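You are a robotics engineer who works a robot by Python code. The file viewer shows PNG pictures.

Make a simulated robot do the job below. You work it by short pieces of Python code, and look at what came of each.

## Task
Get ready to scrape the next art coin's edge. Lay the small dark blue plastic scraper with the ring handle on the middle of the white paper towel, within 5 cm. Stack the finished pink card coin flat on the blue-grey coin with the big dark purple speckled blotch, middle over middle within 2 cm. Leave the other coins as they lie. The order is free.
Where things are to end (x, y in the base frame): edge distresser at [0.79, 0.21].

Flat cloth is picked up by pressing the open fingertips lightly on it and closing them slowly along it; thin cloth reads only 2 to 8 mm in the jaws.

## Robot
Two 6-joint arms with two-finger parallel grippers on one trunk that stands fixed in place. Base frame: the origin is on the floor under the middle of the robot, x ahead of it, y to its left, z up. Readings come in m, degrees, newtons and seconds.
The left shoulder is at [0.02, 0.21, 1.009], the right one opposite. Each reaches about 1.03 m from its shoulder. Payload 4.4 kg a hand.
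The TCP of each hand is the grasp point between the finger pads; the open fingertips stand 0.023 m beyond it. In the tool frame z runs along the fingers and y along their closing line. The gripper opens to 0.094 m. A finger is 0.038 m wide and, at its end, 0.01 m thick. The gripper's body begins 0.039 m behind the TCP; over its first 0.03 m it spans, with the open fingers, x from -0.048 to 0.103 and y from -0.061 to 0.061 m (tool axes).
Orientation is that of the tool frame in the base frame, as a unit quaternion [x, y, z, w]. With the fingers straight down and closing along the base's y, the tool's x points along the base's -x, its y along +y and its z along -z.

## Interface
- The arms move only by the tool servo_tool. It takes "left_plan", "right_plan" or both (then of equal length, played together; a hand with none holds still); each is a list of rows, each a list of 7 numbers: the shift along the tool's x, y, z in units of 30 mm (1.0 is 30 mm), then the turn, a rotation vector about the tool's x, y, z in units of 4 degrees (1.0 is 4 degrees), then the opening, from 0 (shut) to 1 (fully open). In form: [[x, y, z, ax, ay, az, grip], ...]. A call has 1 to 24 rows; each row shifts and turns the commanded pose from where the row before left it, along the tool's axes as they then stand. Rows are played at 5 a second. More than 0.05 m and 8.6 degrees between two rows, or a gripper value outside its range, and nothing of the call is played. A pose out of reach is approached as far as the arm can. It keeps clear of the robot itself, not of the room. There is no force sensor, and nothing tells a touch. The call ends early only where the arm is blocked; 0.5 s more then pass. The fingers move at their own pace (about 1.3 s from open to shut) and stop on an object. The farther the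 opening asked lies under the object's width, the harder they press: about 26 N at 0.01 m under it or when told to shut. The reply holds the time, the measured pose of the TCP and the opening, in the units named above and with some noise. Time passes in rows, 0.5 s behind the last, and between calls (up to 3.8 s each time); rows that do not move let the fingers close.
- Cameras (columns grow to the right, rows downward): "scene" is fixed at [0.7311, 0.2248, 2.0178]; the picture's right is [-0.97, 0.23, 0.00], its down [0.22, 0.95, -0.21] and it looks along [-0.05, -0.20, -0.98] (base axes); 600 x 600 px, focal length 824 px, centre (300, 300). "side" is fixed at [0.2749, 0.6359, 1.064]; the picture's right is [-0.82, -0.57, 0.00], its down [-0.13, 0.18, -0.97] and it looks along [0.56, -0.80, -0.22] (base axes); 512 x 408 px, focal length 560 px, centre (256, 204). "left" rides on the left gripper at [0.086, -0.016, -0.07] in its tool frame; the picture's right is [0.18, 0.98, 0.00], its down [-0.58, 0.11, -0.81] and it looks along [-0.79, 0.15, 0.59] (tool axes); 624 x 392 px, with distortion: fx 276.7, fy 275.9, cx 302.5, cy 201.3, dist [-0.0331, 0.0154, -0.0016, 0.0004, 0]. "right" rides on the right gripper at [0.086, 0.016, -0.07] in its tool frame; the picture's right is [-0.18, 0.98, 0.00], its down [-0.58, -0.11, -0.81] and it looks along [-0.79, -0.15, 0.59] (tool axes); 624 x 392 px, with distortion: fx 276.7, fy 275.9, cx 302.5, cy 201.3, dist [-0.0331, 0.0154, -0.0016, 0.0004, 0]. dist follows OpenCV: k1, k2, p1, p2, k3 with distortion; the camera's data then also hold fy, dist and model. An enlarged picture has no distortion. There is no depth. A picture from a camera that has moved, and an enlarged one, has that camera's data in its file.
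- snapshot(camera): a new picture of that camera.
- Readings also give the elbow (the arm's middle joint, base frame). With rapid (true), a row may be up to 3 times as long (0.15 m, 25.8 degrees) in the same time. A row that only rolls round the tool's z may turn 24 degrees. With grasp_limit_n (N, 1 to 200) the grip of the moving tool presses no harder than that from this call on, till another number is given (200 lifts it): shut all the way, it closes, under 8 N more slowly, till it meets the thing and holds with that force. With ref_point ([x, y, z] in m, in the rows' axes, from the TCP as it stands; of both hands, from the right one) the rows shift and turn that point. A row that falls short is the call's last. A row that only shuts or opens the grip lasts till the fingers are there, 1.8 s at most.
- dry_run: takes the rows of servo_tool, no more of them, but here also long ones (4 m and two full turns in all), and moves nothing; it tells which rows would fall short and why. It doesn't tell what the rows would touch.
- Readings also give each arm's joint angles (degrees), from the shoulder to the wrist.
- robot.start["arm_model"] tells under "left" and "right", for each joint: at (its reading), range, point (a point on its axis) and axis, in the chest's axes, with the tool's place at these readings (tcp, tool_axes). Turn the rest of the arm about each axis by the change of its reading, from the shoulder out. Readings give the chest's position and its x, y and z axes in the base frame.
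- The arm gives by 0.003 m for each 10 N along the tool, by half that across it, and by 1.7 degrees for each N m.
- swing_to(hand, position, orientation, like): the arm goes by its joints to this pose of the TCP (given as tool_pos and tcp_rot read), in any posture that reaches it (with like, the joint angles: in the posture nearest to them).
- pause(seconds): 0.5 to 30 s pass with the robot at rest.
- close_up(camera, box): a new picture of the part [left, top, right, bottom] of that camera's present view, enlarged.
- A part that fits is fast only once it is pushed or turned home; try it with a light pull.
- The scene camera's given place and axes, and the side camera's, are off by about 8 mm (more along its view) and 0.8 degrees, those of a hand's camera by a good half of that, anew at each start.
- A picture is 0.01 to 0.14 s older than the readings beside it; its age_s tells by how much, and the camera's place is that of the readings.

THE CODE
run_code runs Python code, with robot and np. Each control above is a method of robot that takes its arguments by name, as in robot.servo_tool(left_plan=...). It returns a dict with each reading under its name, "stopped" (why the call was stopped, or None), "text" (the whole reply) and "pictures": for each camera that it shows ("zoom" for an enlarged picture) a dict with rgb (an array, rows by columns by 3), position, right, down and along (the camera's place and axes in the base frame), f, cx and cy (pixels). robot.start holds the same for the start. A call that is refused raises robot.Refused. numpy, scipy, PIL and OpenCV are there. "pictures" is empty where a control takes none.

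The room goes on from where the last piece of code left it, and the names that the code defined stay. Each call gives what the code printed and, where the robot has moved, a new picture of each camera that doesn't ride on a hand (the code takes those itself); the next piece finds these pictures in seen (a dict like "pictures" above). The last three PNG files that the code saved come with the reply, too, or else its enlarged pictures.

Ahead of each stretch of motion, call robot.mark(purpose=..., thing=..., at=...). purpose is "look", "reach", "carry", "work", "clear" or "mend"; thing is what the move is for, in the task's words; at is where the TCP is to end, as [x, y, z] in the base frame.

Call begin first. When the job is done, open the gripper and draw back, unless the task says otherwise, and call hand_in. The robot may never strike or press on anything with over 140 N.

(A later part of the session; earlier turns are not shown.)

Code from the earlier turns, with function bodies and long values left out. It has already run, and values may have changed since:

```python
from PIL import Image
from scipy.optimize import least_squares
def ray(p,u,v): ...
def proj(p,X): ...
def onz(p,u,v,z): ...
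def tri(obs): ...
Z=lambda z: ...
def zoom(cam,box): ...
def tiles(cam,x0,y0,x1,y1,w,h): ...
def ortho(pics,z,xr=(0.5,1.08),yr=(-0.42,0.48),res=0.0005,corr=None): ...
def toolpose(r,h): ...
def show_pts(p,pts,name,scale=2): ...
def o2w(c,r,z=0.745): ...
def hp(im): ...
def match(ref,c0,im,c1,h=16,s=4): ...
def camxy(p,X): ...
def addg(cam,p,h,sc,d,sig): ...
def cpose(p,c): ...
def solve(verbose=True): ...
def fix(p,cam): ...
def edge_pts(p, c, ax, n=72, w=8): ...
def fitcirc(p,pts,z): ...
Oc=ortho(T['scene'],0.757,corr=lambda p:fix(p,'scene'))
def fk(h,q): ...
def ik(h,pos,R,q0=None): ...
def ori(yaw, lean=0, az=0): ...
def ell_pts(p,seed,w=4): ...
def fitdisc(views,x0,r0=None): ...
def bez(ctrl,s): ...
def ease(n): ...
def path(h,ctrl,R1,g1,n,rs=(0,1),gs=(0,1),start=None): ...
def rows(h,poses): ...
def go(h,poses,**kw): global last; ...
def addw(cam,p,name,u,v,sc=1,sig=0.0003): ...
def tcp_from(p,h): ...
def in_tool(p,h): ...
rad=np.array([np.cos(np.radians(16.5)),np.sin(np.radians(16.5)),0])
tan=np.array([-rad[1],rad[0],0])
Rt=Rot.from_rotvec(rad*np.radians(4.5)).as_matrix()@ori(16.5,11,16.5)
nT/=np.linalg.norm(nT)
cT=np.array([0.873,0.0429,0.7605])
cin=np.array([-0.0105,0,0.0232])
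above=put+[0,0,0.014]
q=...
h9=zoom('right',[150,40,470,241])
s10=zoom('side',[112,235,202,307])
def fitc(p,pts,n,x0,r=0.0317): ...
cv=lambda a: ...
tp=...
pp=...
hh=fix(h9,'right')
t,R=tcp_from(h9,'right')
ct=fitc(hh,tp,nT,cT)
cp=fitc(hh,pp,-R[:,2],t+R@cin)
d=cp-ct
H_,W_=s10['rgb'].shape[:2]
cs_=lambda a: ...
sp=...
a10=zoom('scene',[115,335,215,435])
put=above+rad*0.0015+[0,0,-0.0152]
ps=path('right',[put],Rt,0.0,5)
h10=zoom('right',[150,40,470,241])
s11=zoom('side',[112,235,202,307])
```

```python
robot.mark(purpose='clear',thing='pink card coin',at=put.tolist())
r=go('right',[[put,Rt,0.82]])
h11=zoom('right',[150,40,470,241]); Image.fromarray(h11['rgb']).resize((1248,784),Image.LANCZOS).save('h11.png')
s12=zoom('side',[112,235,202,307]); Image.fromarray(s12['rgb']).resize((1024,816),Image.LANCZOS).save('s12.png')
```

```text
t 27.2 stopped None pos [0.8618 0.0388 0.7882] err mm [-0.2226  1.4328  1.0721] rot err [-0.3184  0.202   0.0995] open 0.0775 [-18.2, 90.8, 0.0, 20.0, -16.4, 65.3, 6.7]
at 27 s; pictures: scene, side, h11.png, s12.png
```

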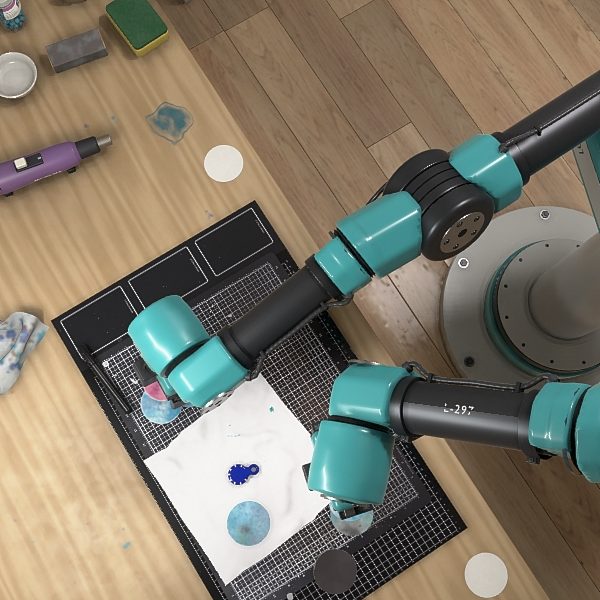

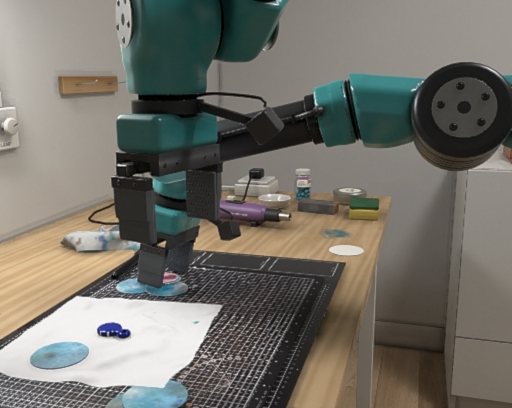

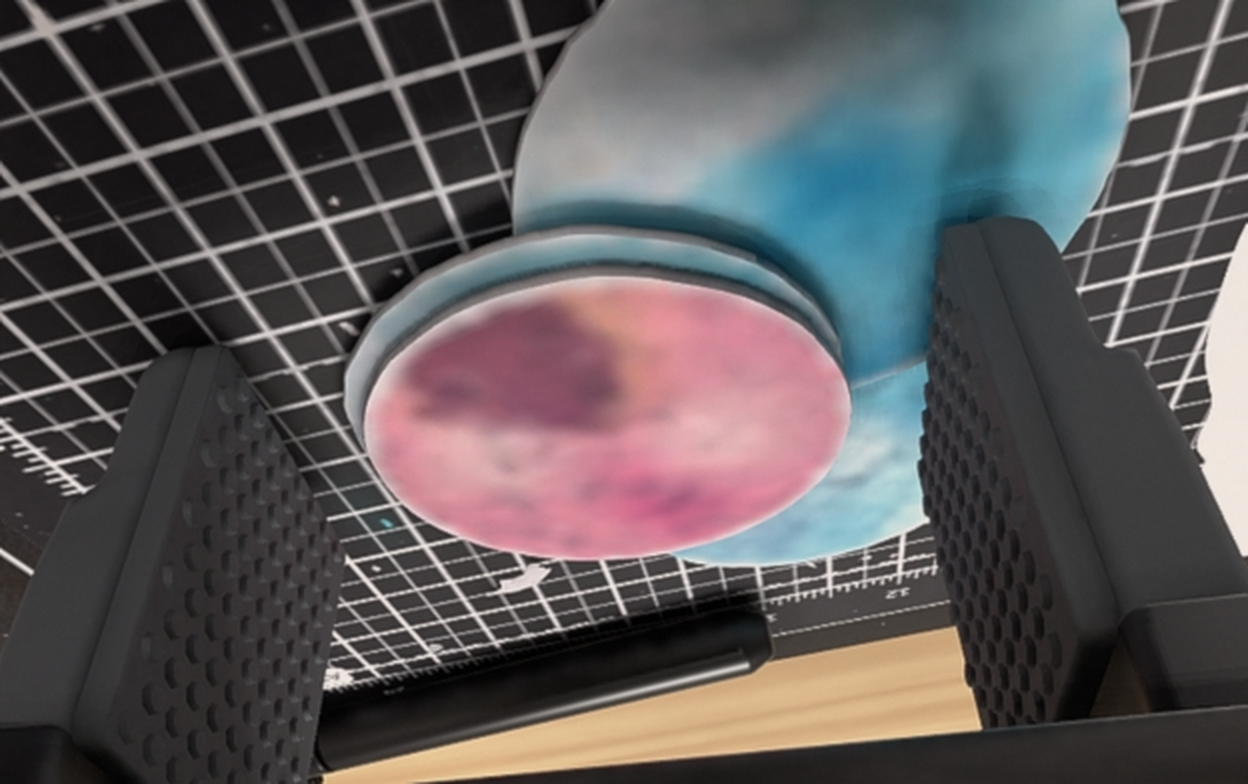

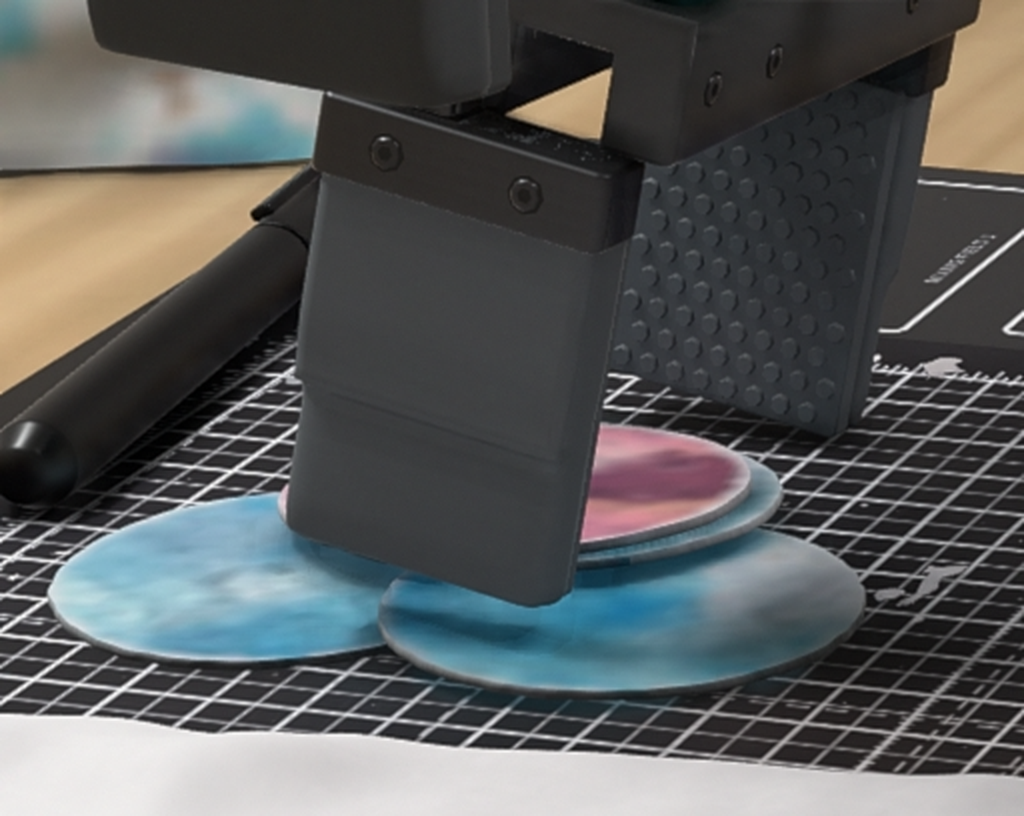

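```python
back=np.array([0.72,-0.09,0.93])
robot.mark(purpose='clear',thing='pink card coin',at=back.tolist())
ps=path('right',[put-Rt[:,2]*0.10,back],ori(10),1.0,11,rs=(0.35,1),gs=(0.15,0.8))
print(robot.dry_run(right_plan=rows('right',ps))['text'])
r=go('right',ps)
zE=zoom('scene',[130,340,230,440]); Image.fromarray(zE['rgb']).save('zE.png')
sE=zoom('side',[112,245,202,317]); Image.fromarray(sE['rgb']).resize((1536,1224),Image.LANCZOS).save('sE.png')
TE=tiles('scene',40,90,520,600,150,150)
OE=ortho(TE,0.757,corr=lambda p:fix(p,'scene')); Image.fromarray(np.vstack([Oc[::2,::2],OE[::2,::2]])).save('oE.png')
```

```text
every row is in reach
t 29.9 stopped None pos [ 0.7187 -0.0913  0.93  ] err mm [-1.3 -1.3  0. ] rot err [-0.1142 -0.01   -0.0158] open 0.0916 [-16.9, 52.2, 0.0, 81.2, -23.7, 55.1, 22.0]
at 30 s; pictures: scene, side, zE.png, sE.png, oE.png
```

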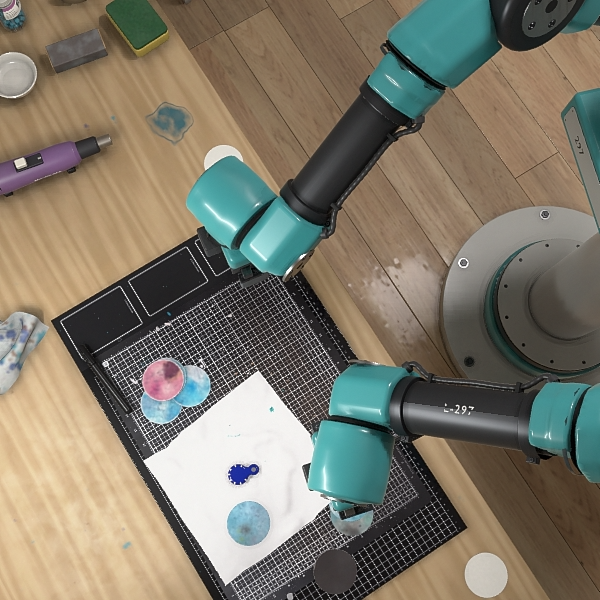

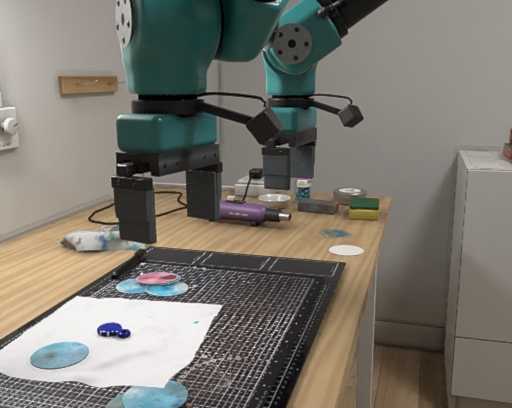

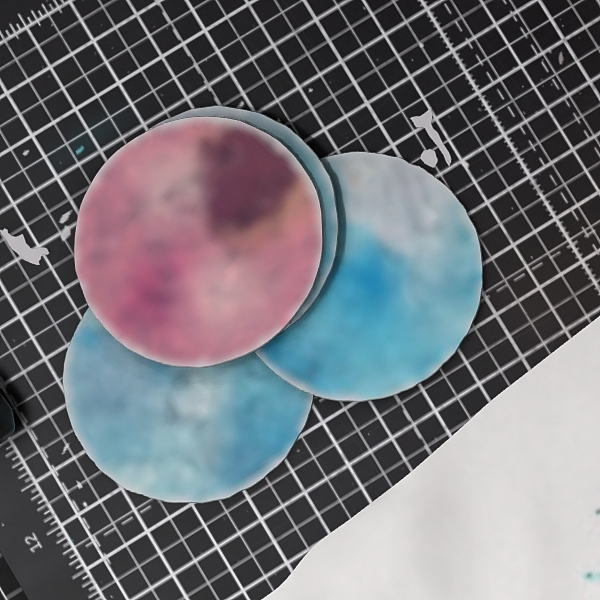

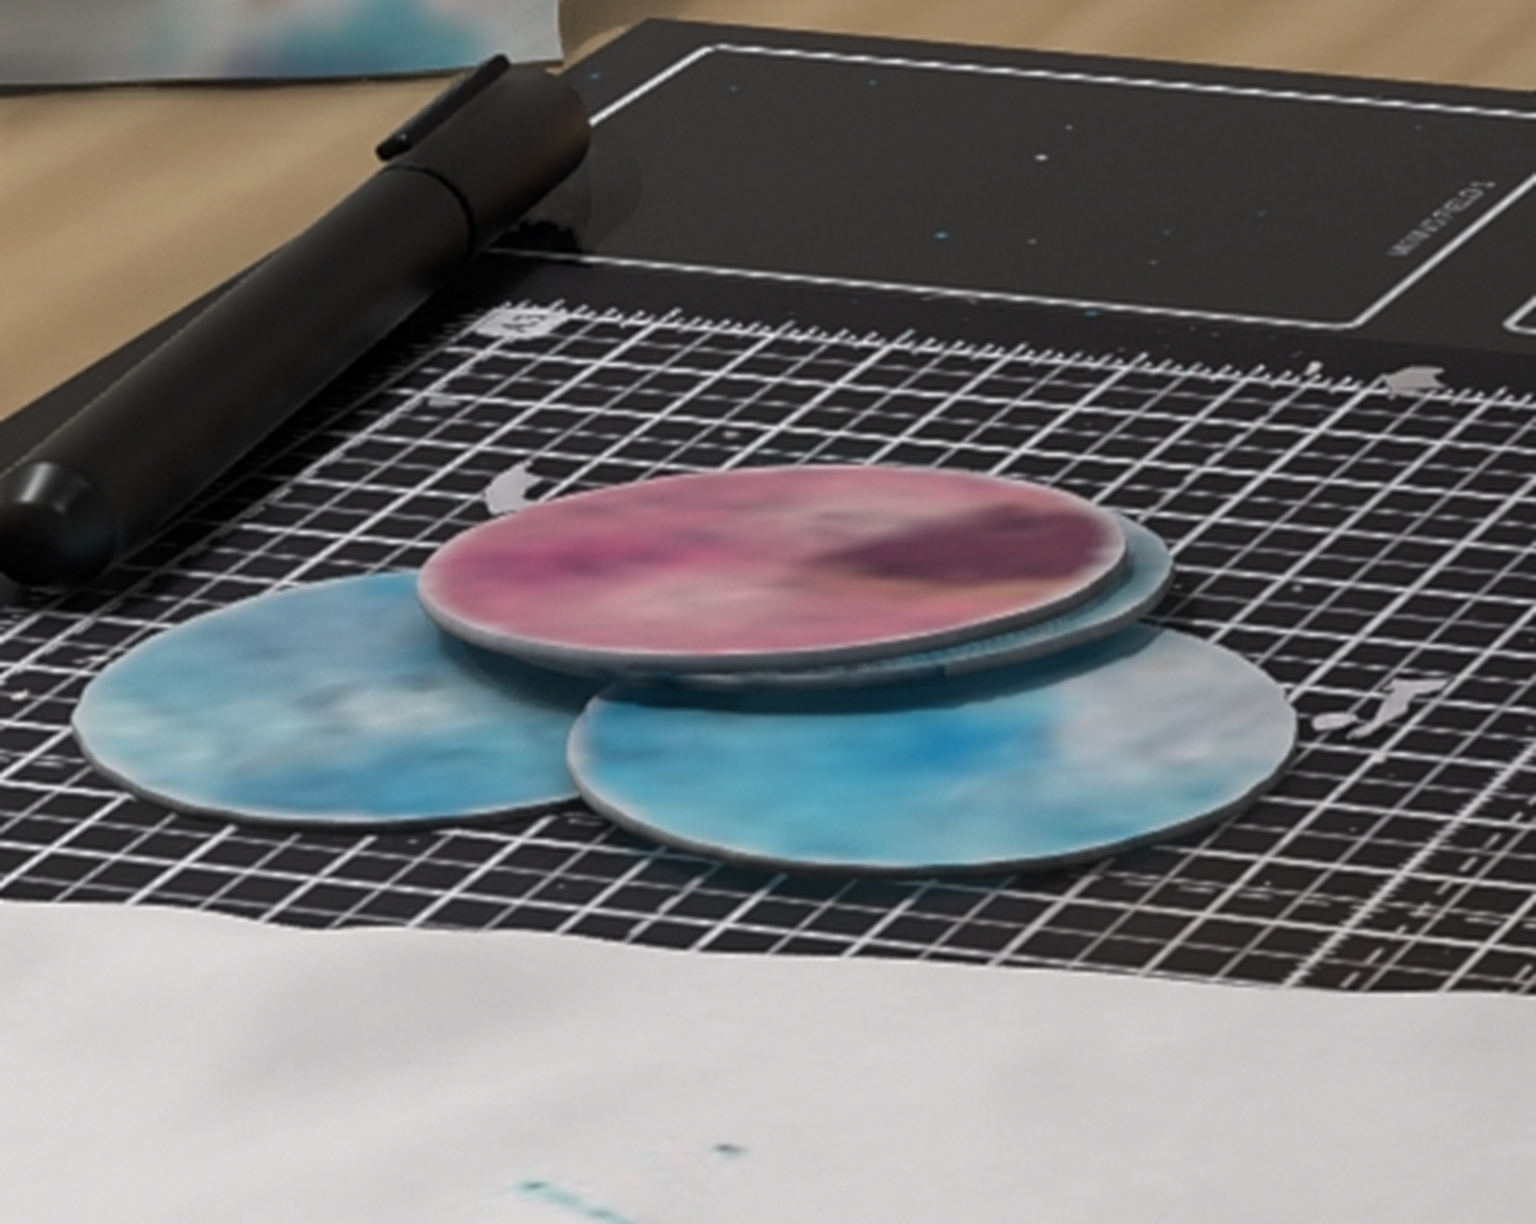

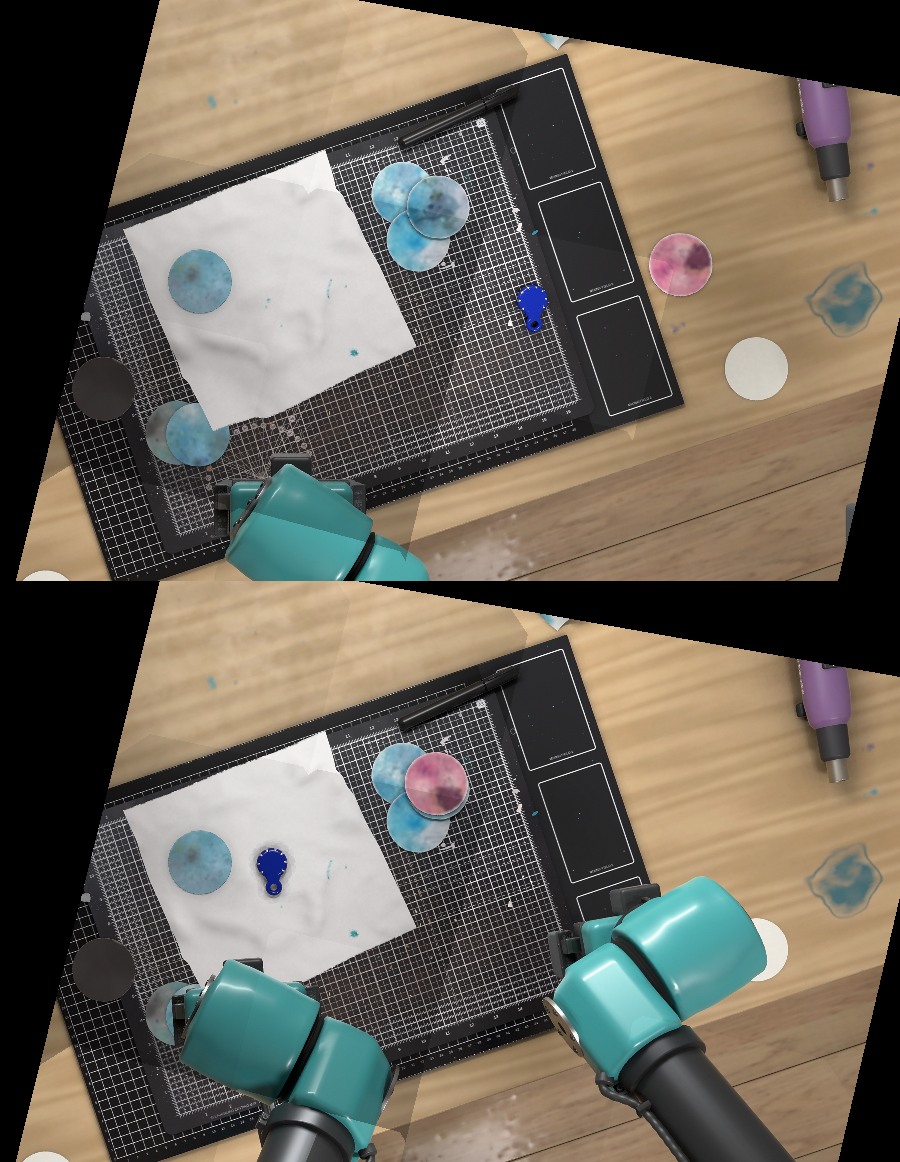

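```python
p=fix(zE,'scene'); c=fitcirc(p,edge_pts(p,(198,241),(124,125),w=4),0.762); print('pink',c,'off',np.linalg.norm(c[:2]-cT[:2]))
aE=zoom('scene',[190,420,310,560]); im=aE['rgb'].astype(int); m=(im[...,2]-im[...,0]>50)&(im[...,1]<70); v,u=np.nonzero(m)
X=onz(fix(aE,'scene'),u.mean(),v.mean(),0.765); print('scraper',X,'off',np.linalg.norm(X[:2]-[0.79,0.21]))
```

```text
pink [0.8772 0.0449 0.0315] off 0.004636195943651996
scraper [0.7927 0.2082 0.765 ] off 0.0032856896959793697
at 30 s; pictures: 160_zoom.png
```

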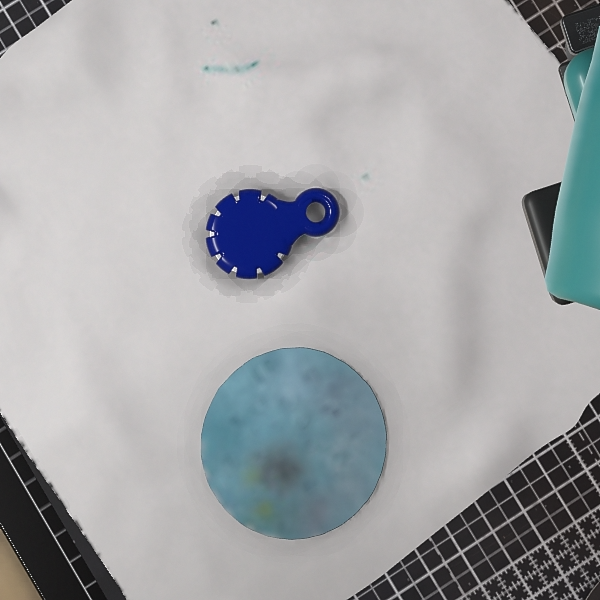

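Request:
hand_in()

```text
Handed in.
```

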